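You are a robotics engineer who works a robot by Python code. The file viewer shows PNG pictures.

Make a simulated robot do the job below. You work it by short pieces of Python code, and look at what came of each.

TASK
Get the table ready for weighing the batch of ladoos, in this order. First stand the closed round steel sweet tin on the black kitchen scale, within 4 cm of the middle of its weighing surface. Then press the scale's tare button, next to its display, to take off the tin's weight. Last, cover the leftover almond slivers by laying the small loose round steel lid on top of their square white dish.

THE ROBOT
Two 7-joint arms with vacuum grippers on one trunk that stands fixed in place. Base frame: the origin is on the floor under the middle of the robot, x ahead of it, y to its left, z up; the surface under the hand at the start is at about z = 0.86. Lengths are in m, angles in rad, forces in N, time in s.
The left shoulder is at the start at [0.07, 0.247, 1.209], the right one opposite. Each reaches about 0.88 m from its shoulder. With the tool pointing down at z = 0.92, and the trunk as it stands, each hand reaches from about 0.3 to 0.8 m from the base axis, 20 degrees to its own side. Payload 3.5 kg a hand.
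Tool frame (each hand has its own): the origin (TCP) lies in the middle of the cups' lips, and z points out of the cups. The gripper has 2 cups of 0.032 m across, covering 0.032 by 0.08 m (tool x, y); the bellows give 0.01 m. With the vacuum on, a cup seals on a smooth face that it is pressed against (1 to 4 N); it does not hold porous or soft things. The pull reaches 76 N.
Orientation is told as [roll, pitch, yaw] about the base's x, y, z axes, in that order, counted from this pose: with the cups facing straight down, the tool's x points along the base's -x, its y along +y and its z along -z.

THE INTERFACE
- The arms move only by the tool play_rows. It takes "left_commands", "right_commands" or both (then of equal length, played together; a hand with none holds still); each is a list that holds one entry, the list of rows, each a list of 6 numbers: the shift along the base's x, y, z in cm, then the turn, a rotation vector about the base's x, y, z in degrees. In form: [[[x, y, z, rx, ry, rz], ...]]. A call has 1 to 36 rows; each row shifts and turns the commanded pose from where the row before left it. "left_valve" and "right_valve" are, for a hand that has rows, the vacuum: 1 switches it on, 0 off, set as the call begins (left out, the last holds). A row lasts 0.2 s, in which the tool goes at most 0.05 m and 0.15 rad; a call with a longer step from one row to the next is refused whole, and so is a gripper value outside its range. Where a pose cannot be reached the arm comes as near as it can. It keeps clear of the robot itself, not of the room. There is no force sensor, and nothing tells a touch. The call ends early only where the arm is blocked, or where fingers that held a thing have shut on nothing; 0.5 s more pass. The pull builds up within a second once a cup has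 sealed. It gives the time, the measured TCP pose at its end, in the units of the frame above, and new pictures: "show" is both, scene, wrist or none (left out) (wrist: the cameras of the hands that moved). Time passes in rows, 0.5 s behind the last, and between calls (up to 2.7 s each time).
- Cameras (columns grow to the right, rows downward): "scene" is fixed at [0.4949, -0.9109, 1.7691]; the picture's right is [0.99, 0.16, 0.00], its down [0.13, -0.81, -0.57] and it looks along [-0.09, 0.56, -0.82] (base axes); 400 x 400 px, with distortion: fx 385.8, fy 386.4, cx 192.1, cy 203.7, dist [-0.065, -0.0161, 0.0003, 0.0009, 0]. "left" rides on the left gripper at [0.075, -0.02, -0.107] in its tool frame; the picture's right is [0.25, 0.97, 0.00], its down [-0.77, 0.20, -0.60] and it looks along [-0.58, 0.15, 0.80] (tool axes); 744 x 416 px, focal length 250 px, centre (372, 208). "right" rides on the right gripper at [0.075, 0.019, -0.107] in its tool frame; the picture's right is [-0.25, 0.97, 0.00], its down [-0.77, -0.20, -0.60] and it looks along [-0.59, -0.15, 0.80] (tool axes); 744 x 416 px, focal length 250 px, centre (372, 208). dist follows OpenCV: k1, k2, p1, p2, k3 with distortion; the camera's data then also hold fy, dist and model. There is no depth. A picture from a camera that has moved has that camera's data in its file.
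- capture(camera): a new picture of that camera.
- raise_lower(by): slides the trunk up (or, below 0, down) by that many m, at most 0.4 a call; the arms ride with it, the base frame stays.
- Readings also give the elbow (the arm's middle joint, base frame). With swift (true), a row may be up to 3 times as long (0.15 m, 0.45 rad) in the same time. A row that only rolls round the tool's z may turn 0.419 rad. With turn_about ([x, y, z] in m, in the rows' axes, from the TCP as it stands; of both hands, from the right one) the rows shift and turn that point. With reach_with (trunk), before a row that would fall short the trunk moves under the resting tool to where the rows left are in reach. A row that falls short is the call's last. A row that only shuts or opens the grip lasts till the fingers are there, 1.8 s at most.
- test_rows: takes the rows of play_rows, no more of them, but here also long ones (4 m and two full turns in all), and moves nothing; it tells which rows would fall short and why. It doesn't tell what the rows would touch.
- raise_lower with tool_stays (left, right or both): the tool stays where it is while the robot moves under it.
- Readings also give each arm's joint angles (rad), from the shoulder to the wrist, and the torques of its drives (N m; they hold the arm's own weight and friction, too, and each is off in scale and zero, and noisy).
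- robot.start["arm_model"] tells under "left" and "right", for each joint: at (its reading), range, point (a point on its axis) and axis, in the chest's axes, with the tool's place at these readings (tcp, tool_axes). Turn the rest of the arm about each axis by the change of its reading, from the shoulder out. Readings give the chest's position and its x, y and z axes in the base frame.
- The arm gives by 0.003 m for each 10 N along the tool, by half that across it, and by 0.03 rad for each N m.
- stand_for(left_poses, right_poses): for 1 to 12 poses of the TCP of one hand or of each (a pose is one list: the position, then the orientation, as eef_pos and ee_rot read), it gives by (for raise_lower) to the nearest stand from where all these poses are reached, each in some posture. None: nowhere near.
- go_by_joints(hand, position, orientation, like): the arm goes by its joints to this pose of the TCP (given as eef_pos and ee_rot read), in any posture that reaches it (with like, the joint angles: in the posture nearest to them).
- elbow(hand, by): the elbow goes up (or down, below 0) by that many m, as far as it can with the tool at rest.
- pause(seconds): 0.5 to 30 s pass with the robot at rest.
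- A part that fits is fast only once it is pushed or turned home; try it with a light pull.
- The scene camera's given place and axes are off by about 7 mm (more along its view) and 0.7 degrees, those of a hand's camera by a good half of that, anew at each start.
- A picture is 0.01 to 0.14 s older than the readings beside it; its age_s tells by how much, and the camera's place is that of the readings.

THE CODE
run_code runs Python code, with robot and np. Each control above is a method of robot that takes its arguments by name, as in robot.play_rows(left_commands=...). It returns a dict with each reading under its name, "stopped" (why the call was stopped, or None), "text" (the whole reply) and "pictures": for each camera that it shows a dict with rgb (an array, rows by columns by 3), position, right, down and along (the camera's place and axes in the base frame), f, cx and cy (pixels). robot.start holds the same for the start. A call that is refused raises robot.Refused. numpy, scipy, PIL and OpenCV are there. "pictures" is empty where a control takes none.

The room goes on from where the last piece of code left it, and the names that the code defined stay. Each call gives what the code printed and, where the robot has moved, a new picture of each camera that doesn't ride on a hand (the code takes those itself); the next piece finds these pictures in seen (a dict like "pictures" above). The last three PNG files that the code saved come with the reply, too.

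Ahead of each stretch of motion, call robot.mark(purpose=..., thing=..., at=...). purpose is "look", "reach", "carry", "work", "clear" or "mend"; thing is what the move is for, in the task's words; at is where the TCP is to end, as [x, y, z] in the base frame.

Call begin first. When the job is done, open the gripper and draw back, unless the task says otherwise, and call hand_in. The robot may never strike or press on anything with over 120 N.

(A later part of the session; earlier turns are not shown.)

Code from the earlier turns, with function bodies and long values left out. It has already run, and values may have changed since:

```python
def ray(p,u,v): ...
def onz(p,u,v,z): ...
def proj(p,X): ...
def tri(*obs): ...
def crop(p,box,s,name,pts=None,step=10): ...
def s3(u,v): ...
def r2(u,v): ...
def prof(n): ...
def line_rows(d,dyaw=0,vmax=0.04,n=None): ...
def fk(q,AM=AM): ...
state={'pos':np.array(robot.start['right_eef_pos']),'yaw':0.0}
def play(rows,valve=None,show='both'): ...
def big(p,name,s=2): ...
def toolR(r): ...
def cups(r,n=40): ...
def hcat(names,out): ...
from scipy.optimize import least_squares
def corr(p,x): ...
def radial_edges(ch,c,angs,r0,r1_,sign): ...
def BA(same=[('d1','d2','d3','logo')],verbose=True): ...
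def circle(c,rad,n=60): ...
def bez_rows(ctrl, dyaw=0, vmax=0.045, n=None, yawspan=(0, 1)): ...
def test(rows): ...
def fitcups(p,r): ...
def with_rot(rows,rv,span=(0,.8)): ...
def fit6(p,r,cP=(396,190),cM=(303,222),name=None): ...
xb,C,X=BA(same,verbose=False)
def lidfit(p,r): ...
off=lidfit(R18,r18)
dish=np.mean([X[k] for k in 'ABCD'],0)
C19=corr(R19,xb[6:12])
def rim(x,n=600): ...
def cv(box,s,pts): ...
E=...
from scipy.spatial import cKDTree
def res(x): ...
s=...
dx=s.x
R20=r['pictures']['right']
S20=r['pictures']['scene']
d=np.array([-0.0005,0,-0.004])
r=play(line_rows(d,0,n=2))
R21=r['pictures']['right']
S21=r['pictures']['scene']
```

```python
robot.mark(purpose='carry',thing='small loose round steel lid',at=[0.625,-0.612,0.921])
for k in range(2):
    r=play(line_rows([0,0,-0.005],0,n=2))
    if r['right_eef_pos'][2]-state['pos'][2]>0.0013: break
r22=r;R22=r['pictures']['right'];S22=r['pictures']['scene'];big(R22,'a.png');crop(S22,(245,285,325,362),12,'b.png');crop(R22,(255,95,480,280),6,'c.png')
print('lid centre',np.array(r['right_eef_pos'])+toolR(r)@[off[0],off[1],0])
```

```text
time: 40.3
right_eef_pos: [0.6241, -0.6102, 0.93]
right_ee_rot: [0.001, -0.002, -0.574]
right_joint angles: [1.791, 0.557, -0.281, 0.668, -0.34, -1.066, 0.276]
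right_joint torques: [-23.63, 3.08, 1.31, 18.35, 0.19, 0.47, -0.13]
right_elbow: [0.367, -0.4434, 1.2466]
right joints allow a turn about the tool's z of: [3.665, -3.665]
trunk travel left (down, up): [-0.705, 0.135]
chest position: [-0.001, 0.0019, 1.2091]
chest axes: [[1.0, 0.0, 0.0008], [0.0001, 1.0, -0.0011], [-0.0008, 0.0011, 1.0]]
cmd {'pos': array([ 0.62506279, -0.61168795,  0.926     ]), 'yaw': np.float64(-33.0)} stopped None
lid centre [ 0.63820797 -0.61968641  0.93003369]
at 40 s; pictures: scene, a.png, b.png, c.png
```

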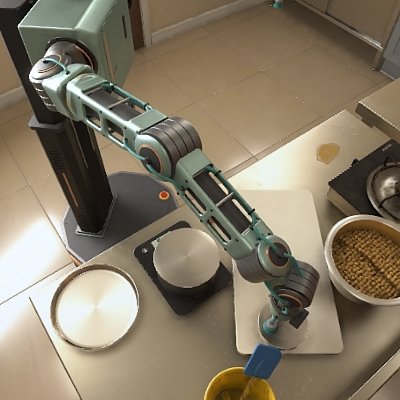

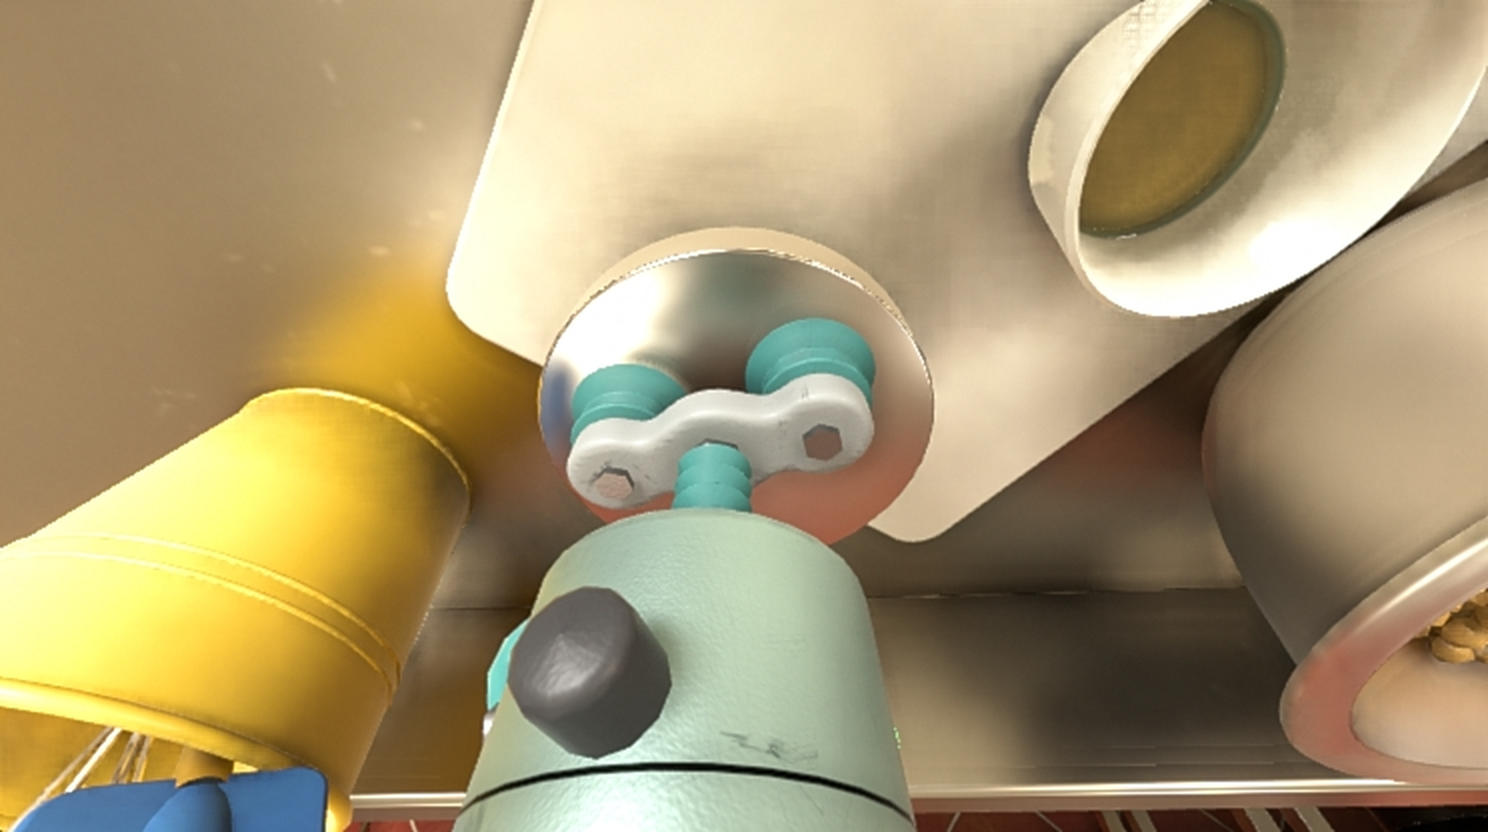

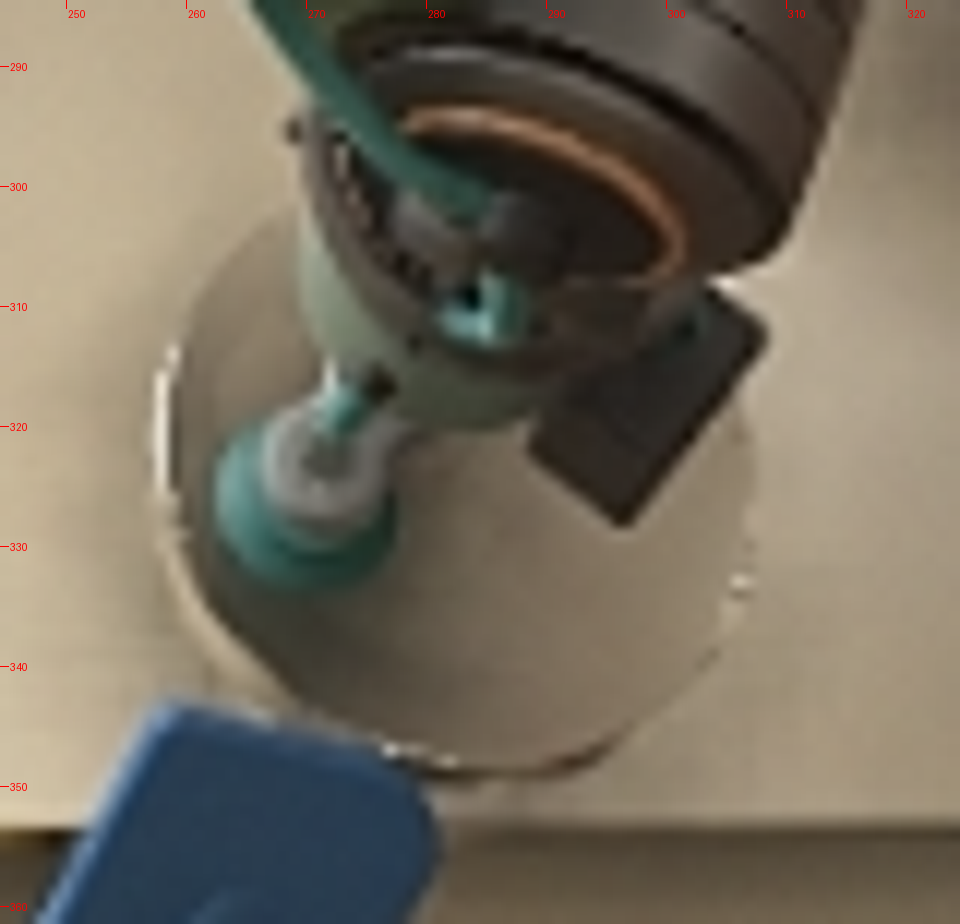

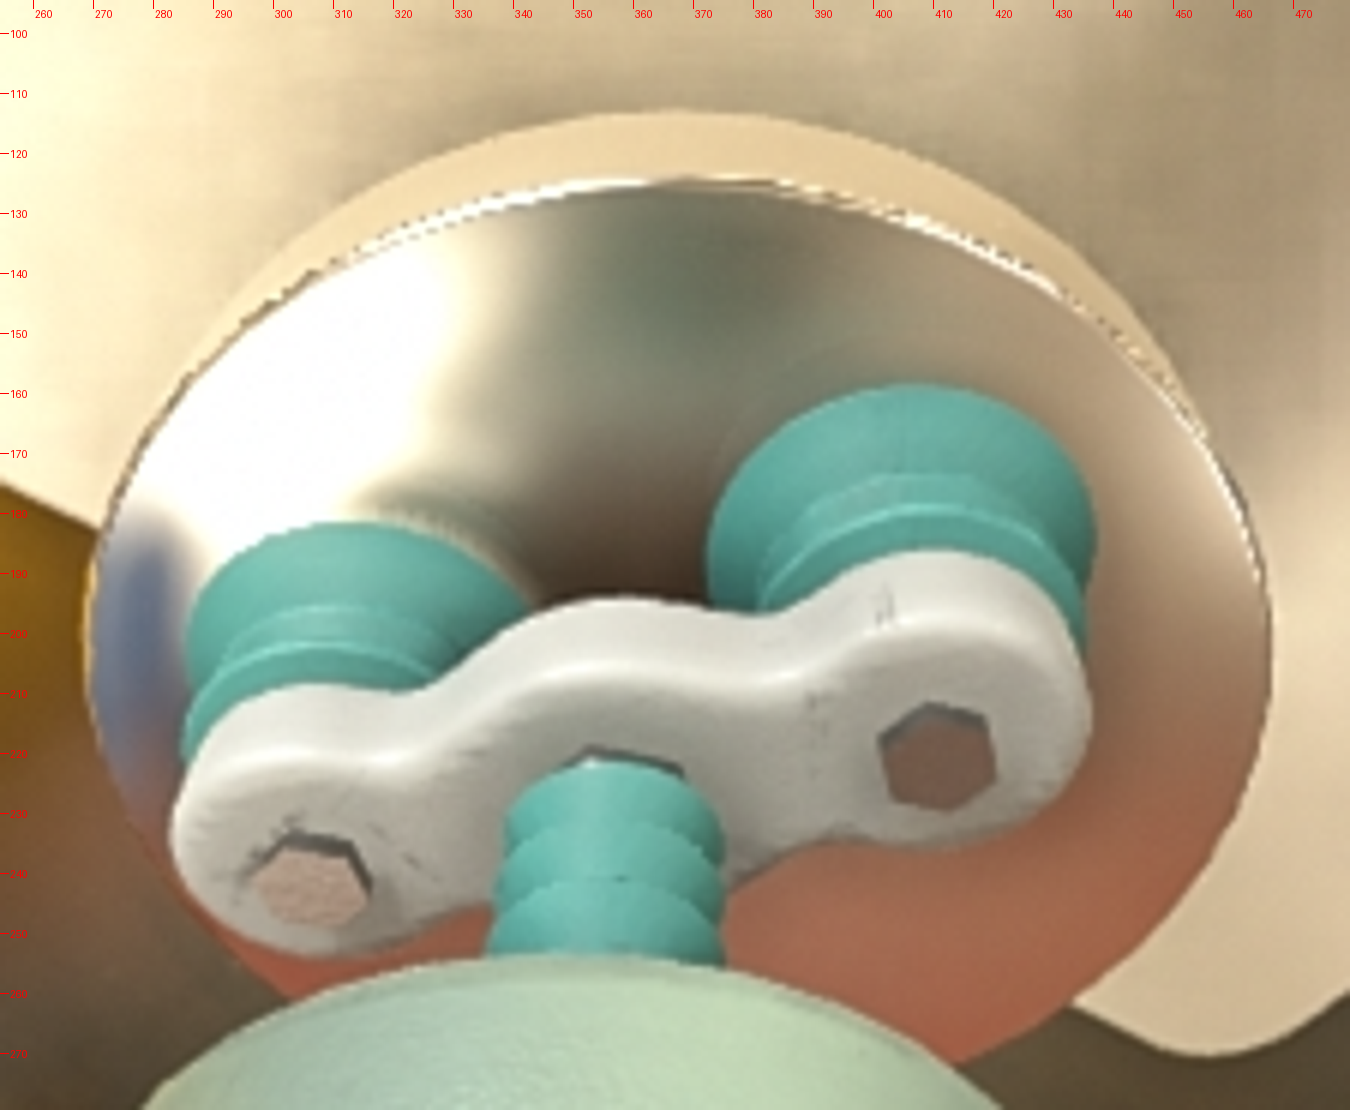

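```python
end=np.array([0.54,-0.53,1.08])
robot.mark(purpose='clear',thing='small loose round steel lid',at=end.tolist())
r=play([[0,0,.15,0,0,0],[0,0,0.15,0,0,0]],valve=0,show=None)
if r['right_joint torques'][0]>10:
    rows,W=bez_rows([state['pos']+[0,0,.09],end],0,vmax=0.04)
    r=play(rows);robot.pause(seconds=1.0)
    R23=robot.capture(camera='right')['pictures']['right'];S23=robot.capture(camera='scene')['pictures']['scene']
    big(R23,'a.png');big(S23,'b.png',3);crop(S23,(120,205,330,365),7,'c.png')
```

```text
time: 41.1
right_eef_pos: [0.6241, -0.6101, 0.9289]
right_ee_rot: [0.001, -0.004, -0.574]
right_joint angles: [1.796, 0.555, -0.288, 0.677, -0.34, -1.059, 0.276]
right_joint torques: [21.64, -3.57, 0.92, -6.92, 0.04, -0.03, -0.12]
right_elbow: [0.3679, -0.4424, 1.2456]
right joints allow a turn about the tool's z of: [3.665, -3.665]
trunk travel left (down, up): [-0.705, 0.135]
chest position: [0.0001, 0.0002, 1.2103]
chest axes: [[1.0, 0.0, 0.0], [0.0, 1.0, -0.0001], [0.0, 0.0001, 1.0]]
cmd {'pos': array([ 0.62506279, -0.61168795,  0.929     ]), 'yaw': np.float64(-33.0)} stopped None
time: 43.1
right_eef_pos: [0.538, -0.5302, 1.0798]
right_ee_rot: [0.001, -0.002, -0.572]
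right_joint angles: [2.395, 0.248, -0.641, 1.475, -0.421, -0.878, 0.272]
right_joint torques: [18.73, -8.06, -0.89, -6.38, -0.01, 0.02, -0.11]
right_elbow: [0.3171, -0.3502, 1.4414]
right joints allow a turn about the tool's z of: [3.665, -3.84]
trunk travel left (down, up): [-0.705, 0.135]
chest position: [0.0002, 0.0001, 1.2102]
chest axes: [[1.0, -0.0001, -0.0001], [0.0001, 1.0, 0.0], [0.0001, 0.0, 1.0]]
cmd {'pos': array([ 0.54, -0.53,  1.08]), 'yaw': np.float64(-33.0)} stopped None
at 44 s; pictures: scene, a.png, b.png, c.png
```

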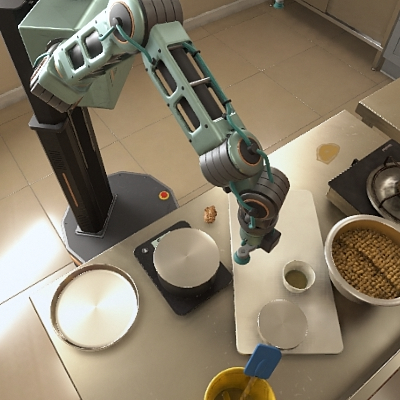

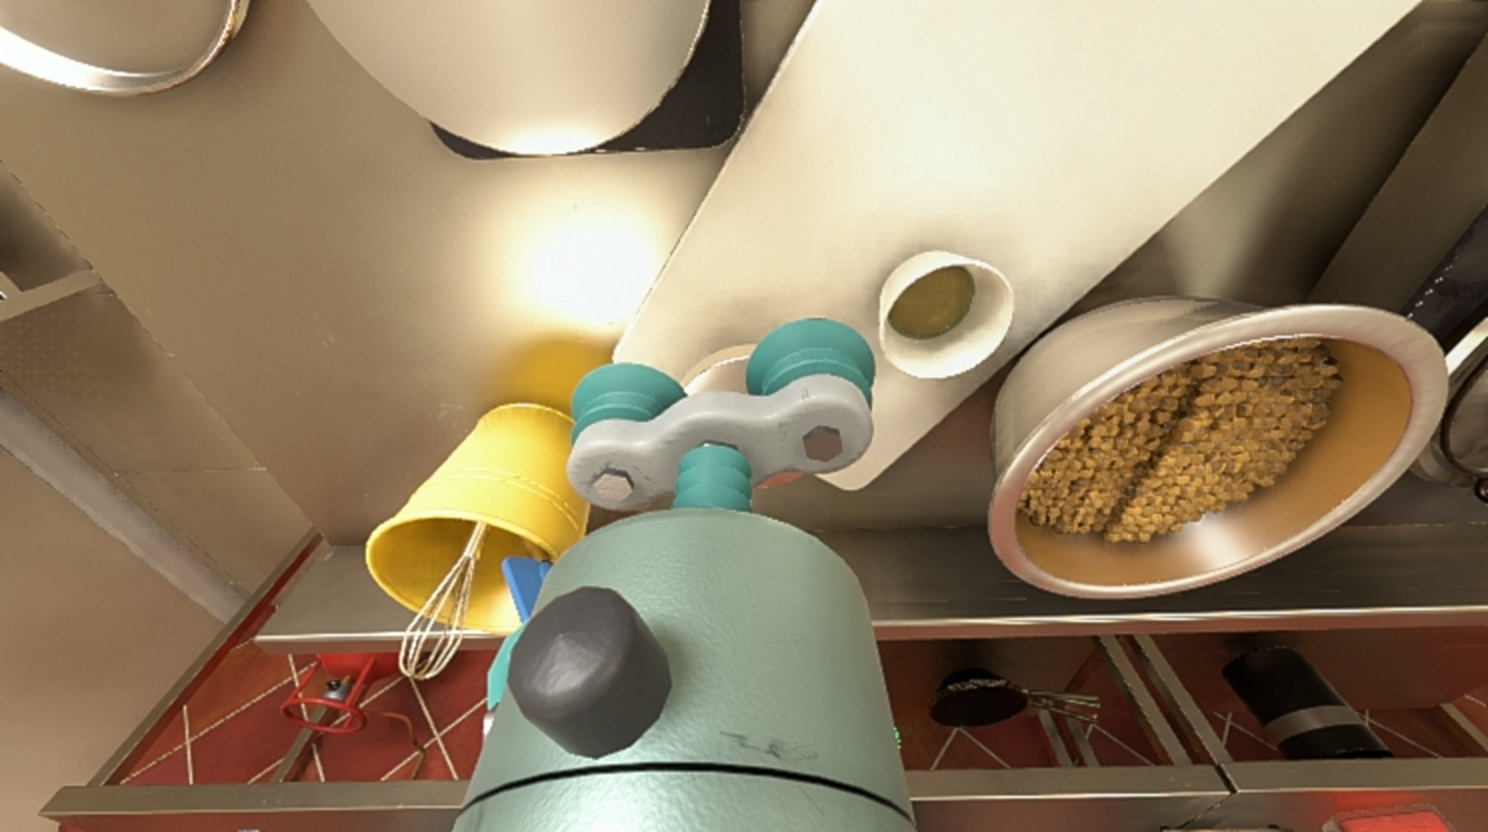

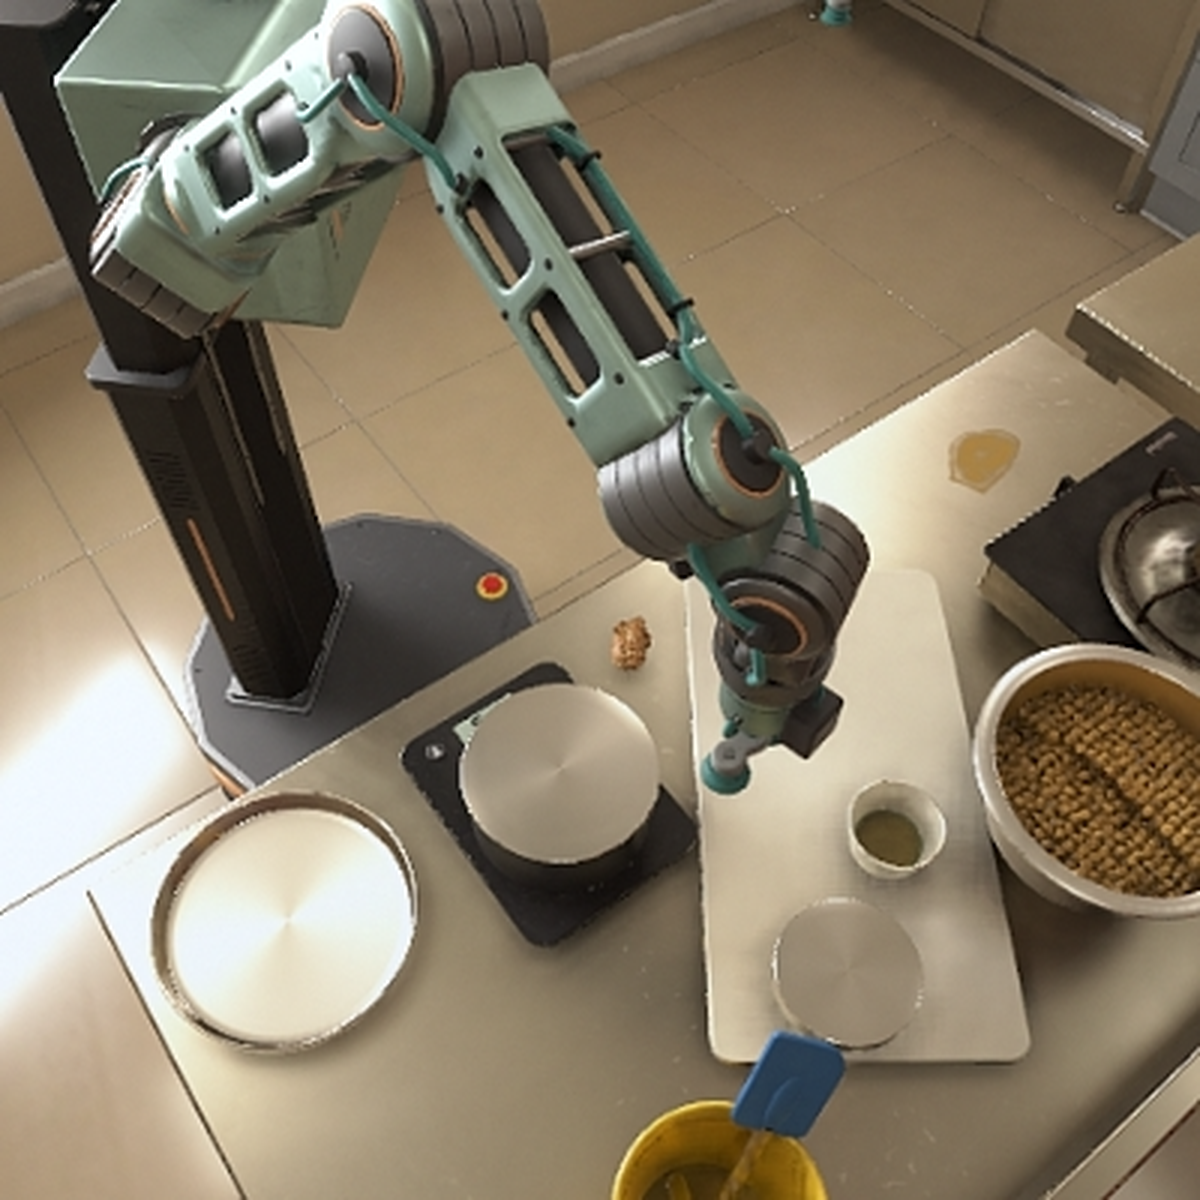

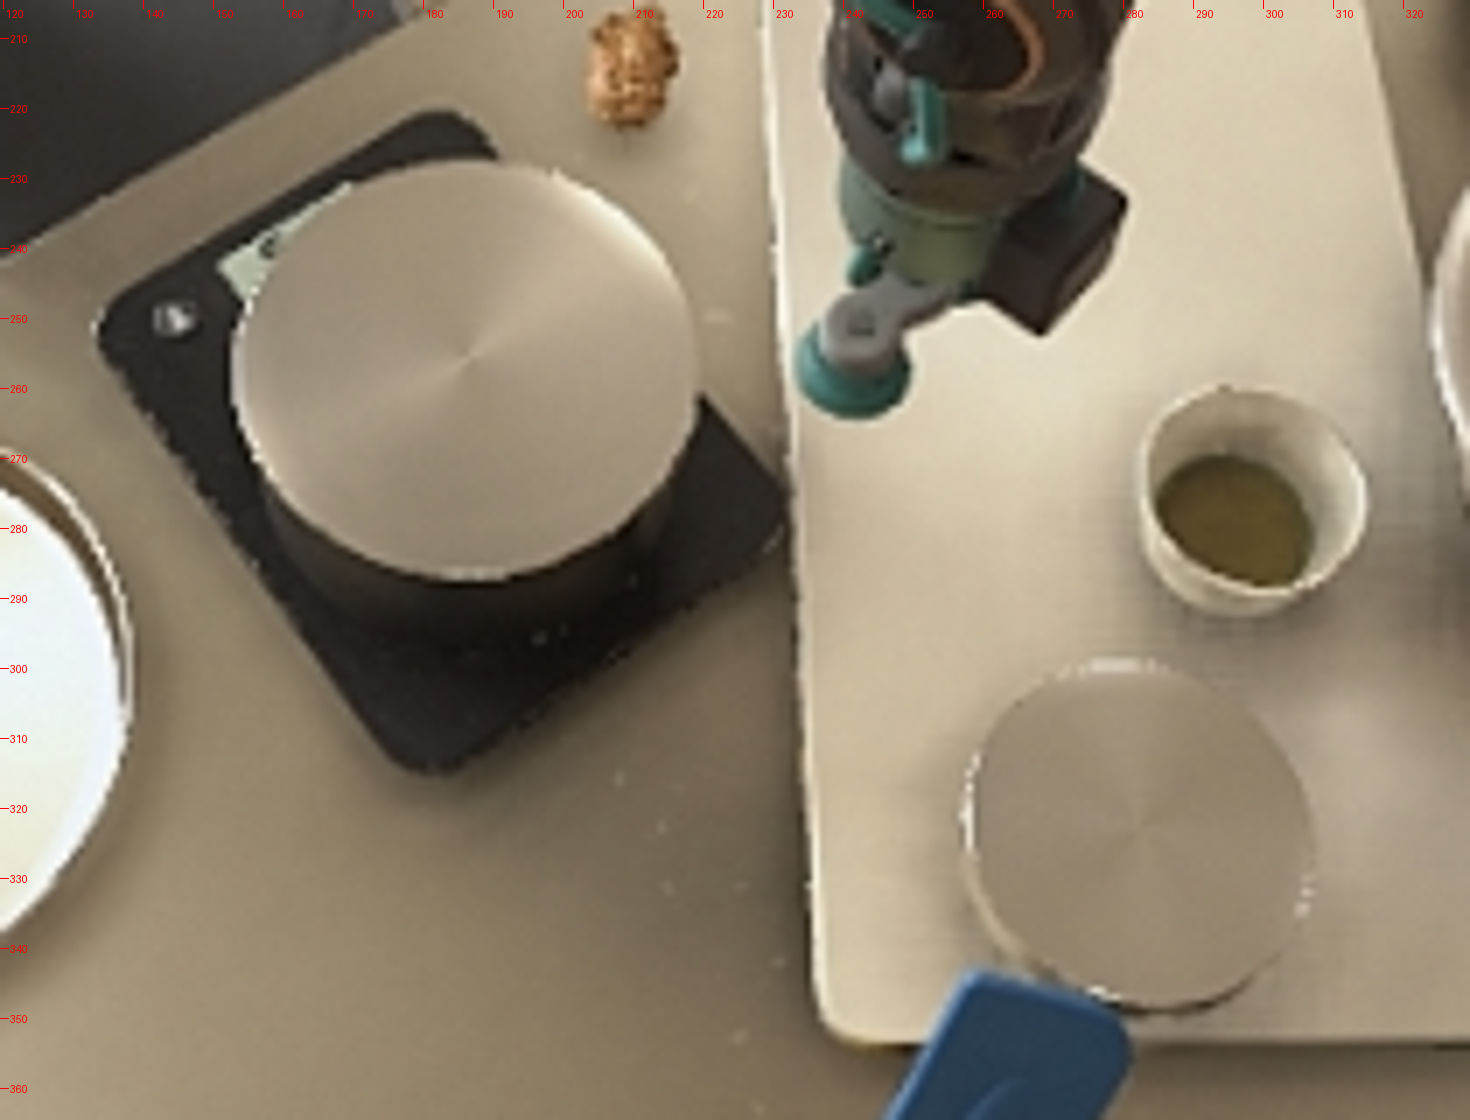

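Request:
hand_in()

```text
Handed in.
```

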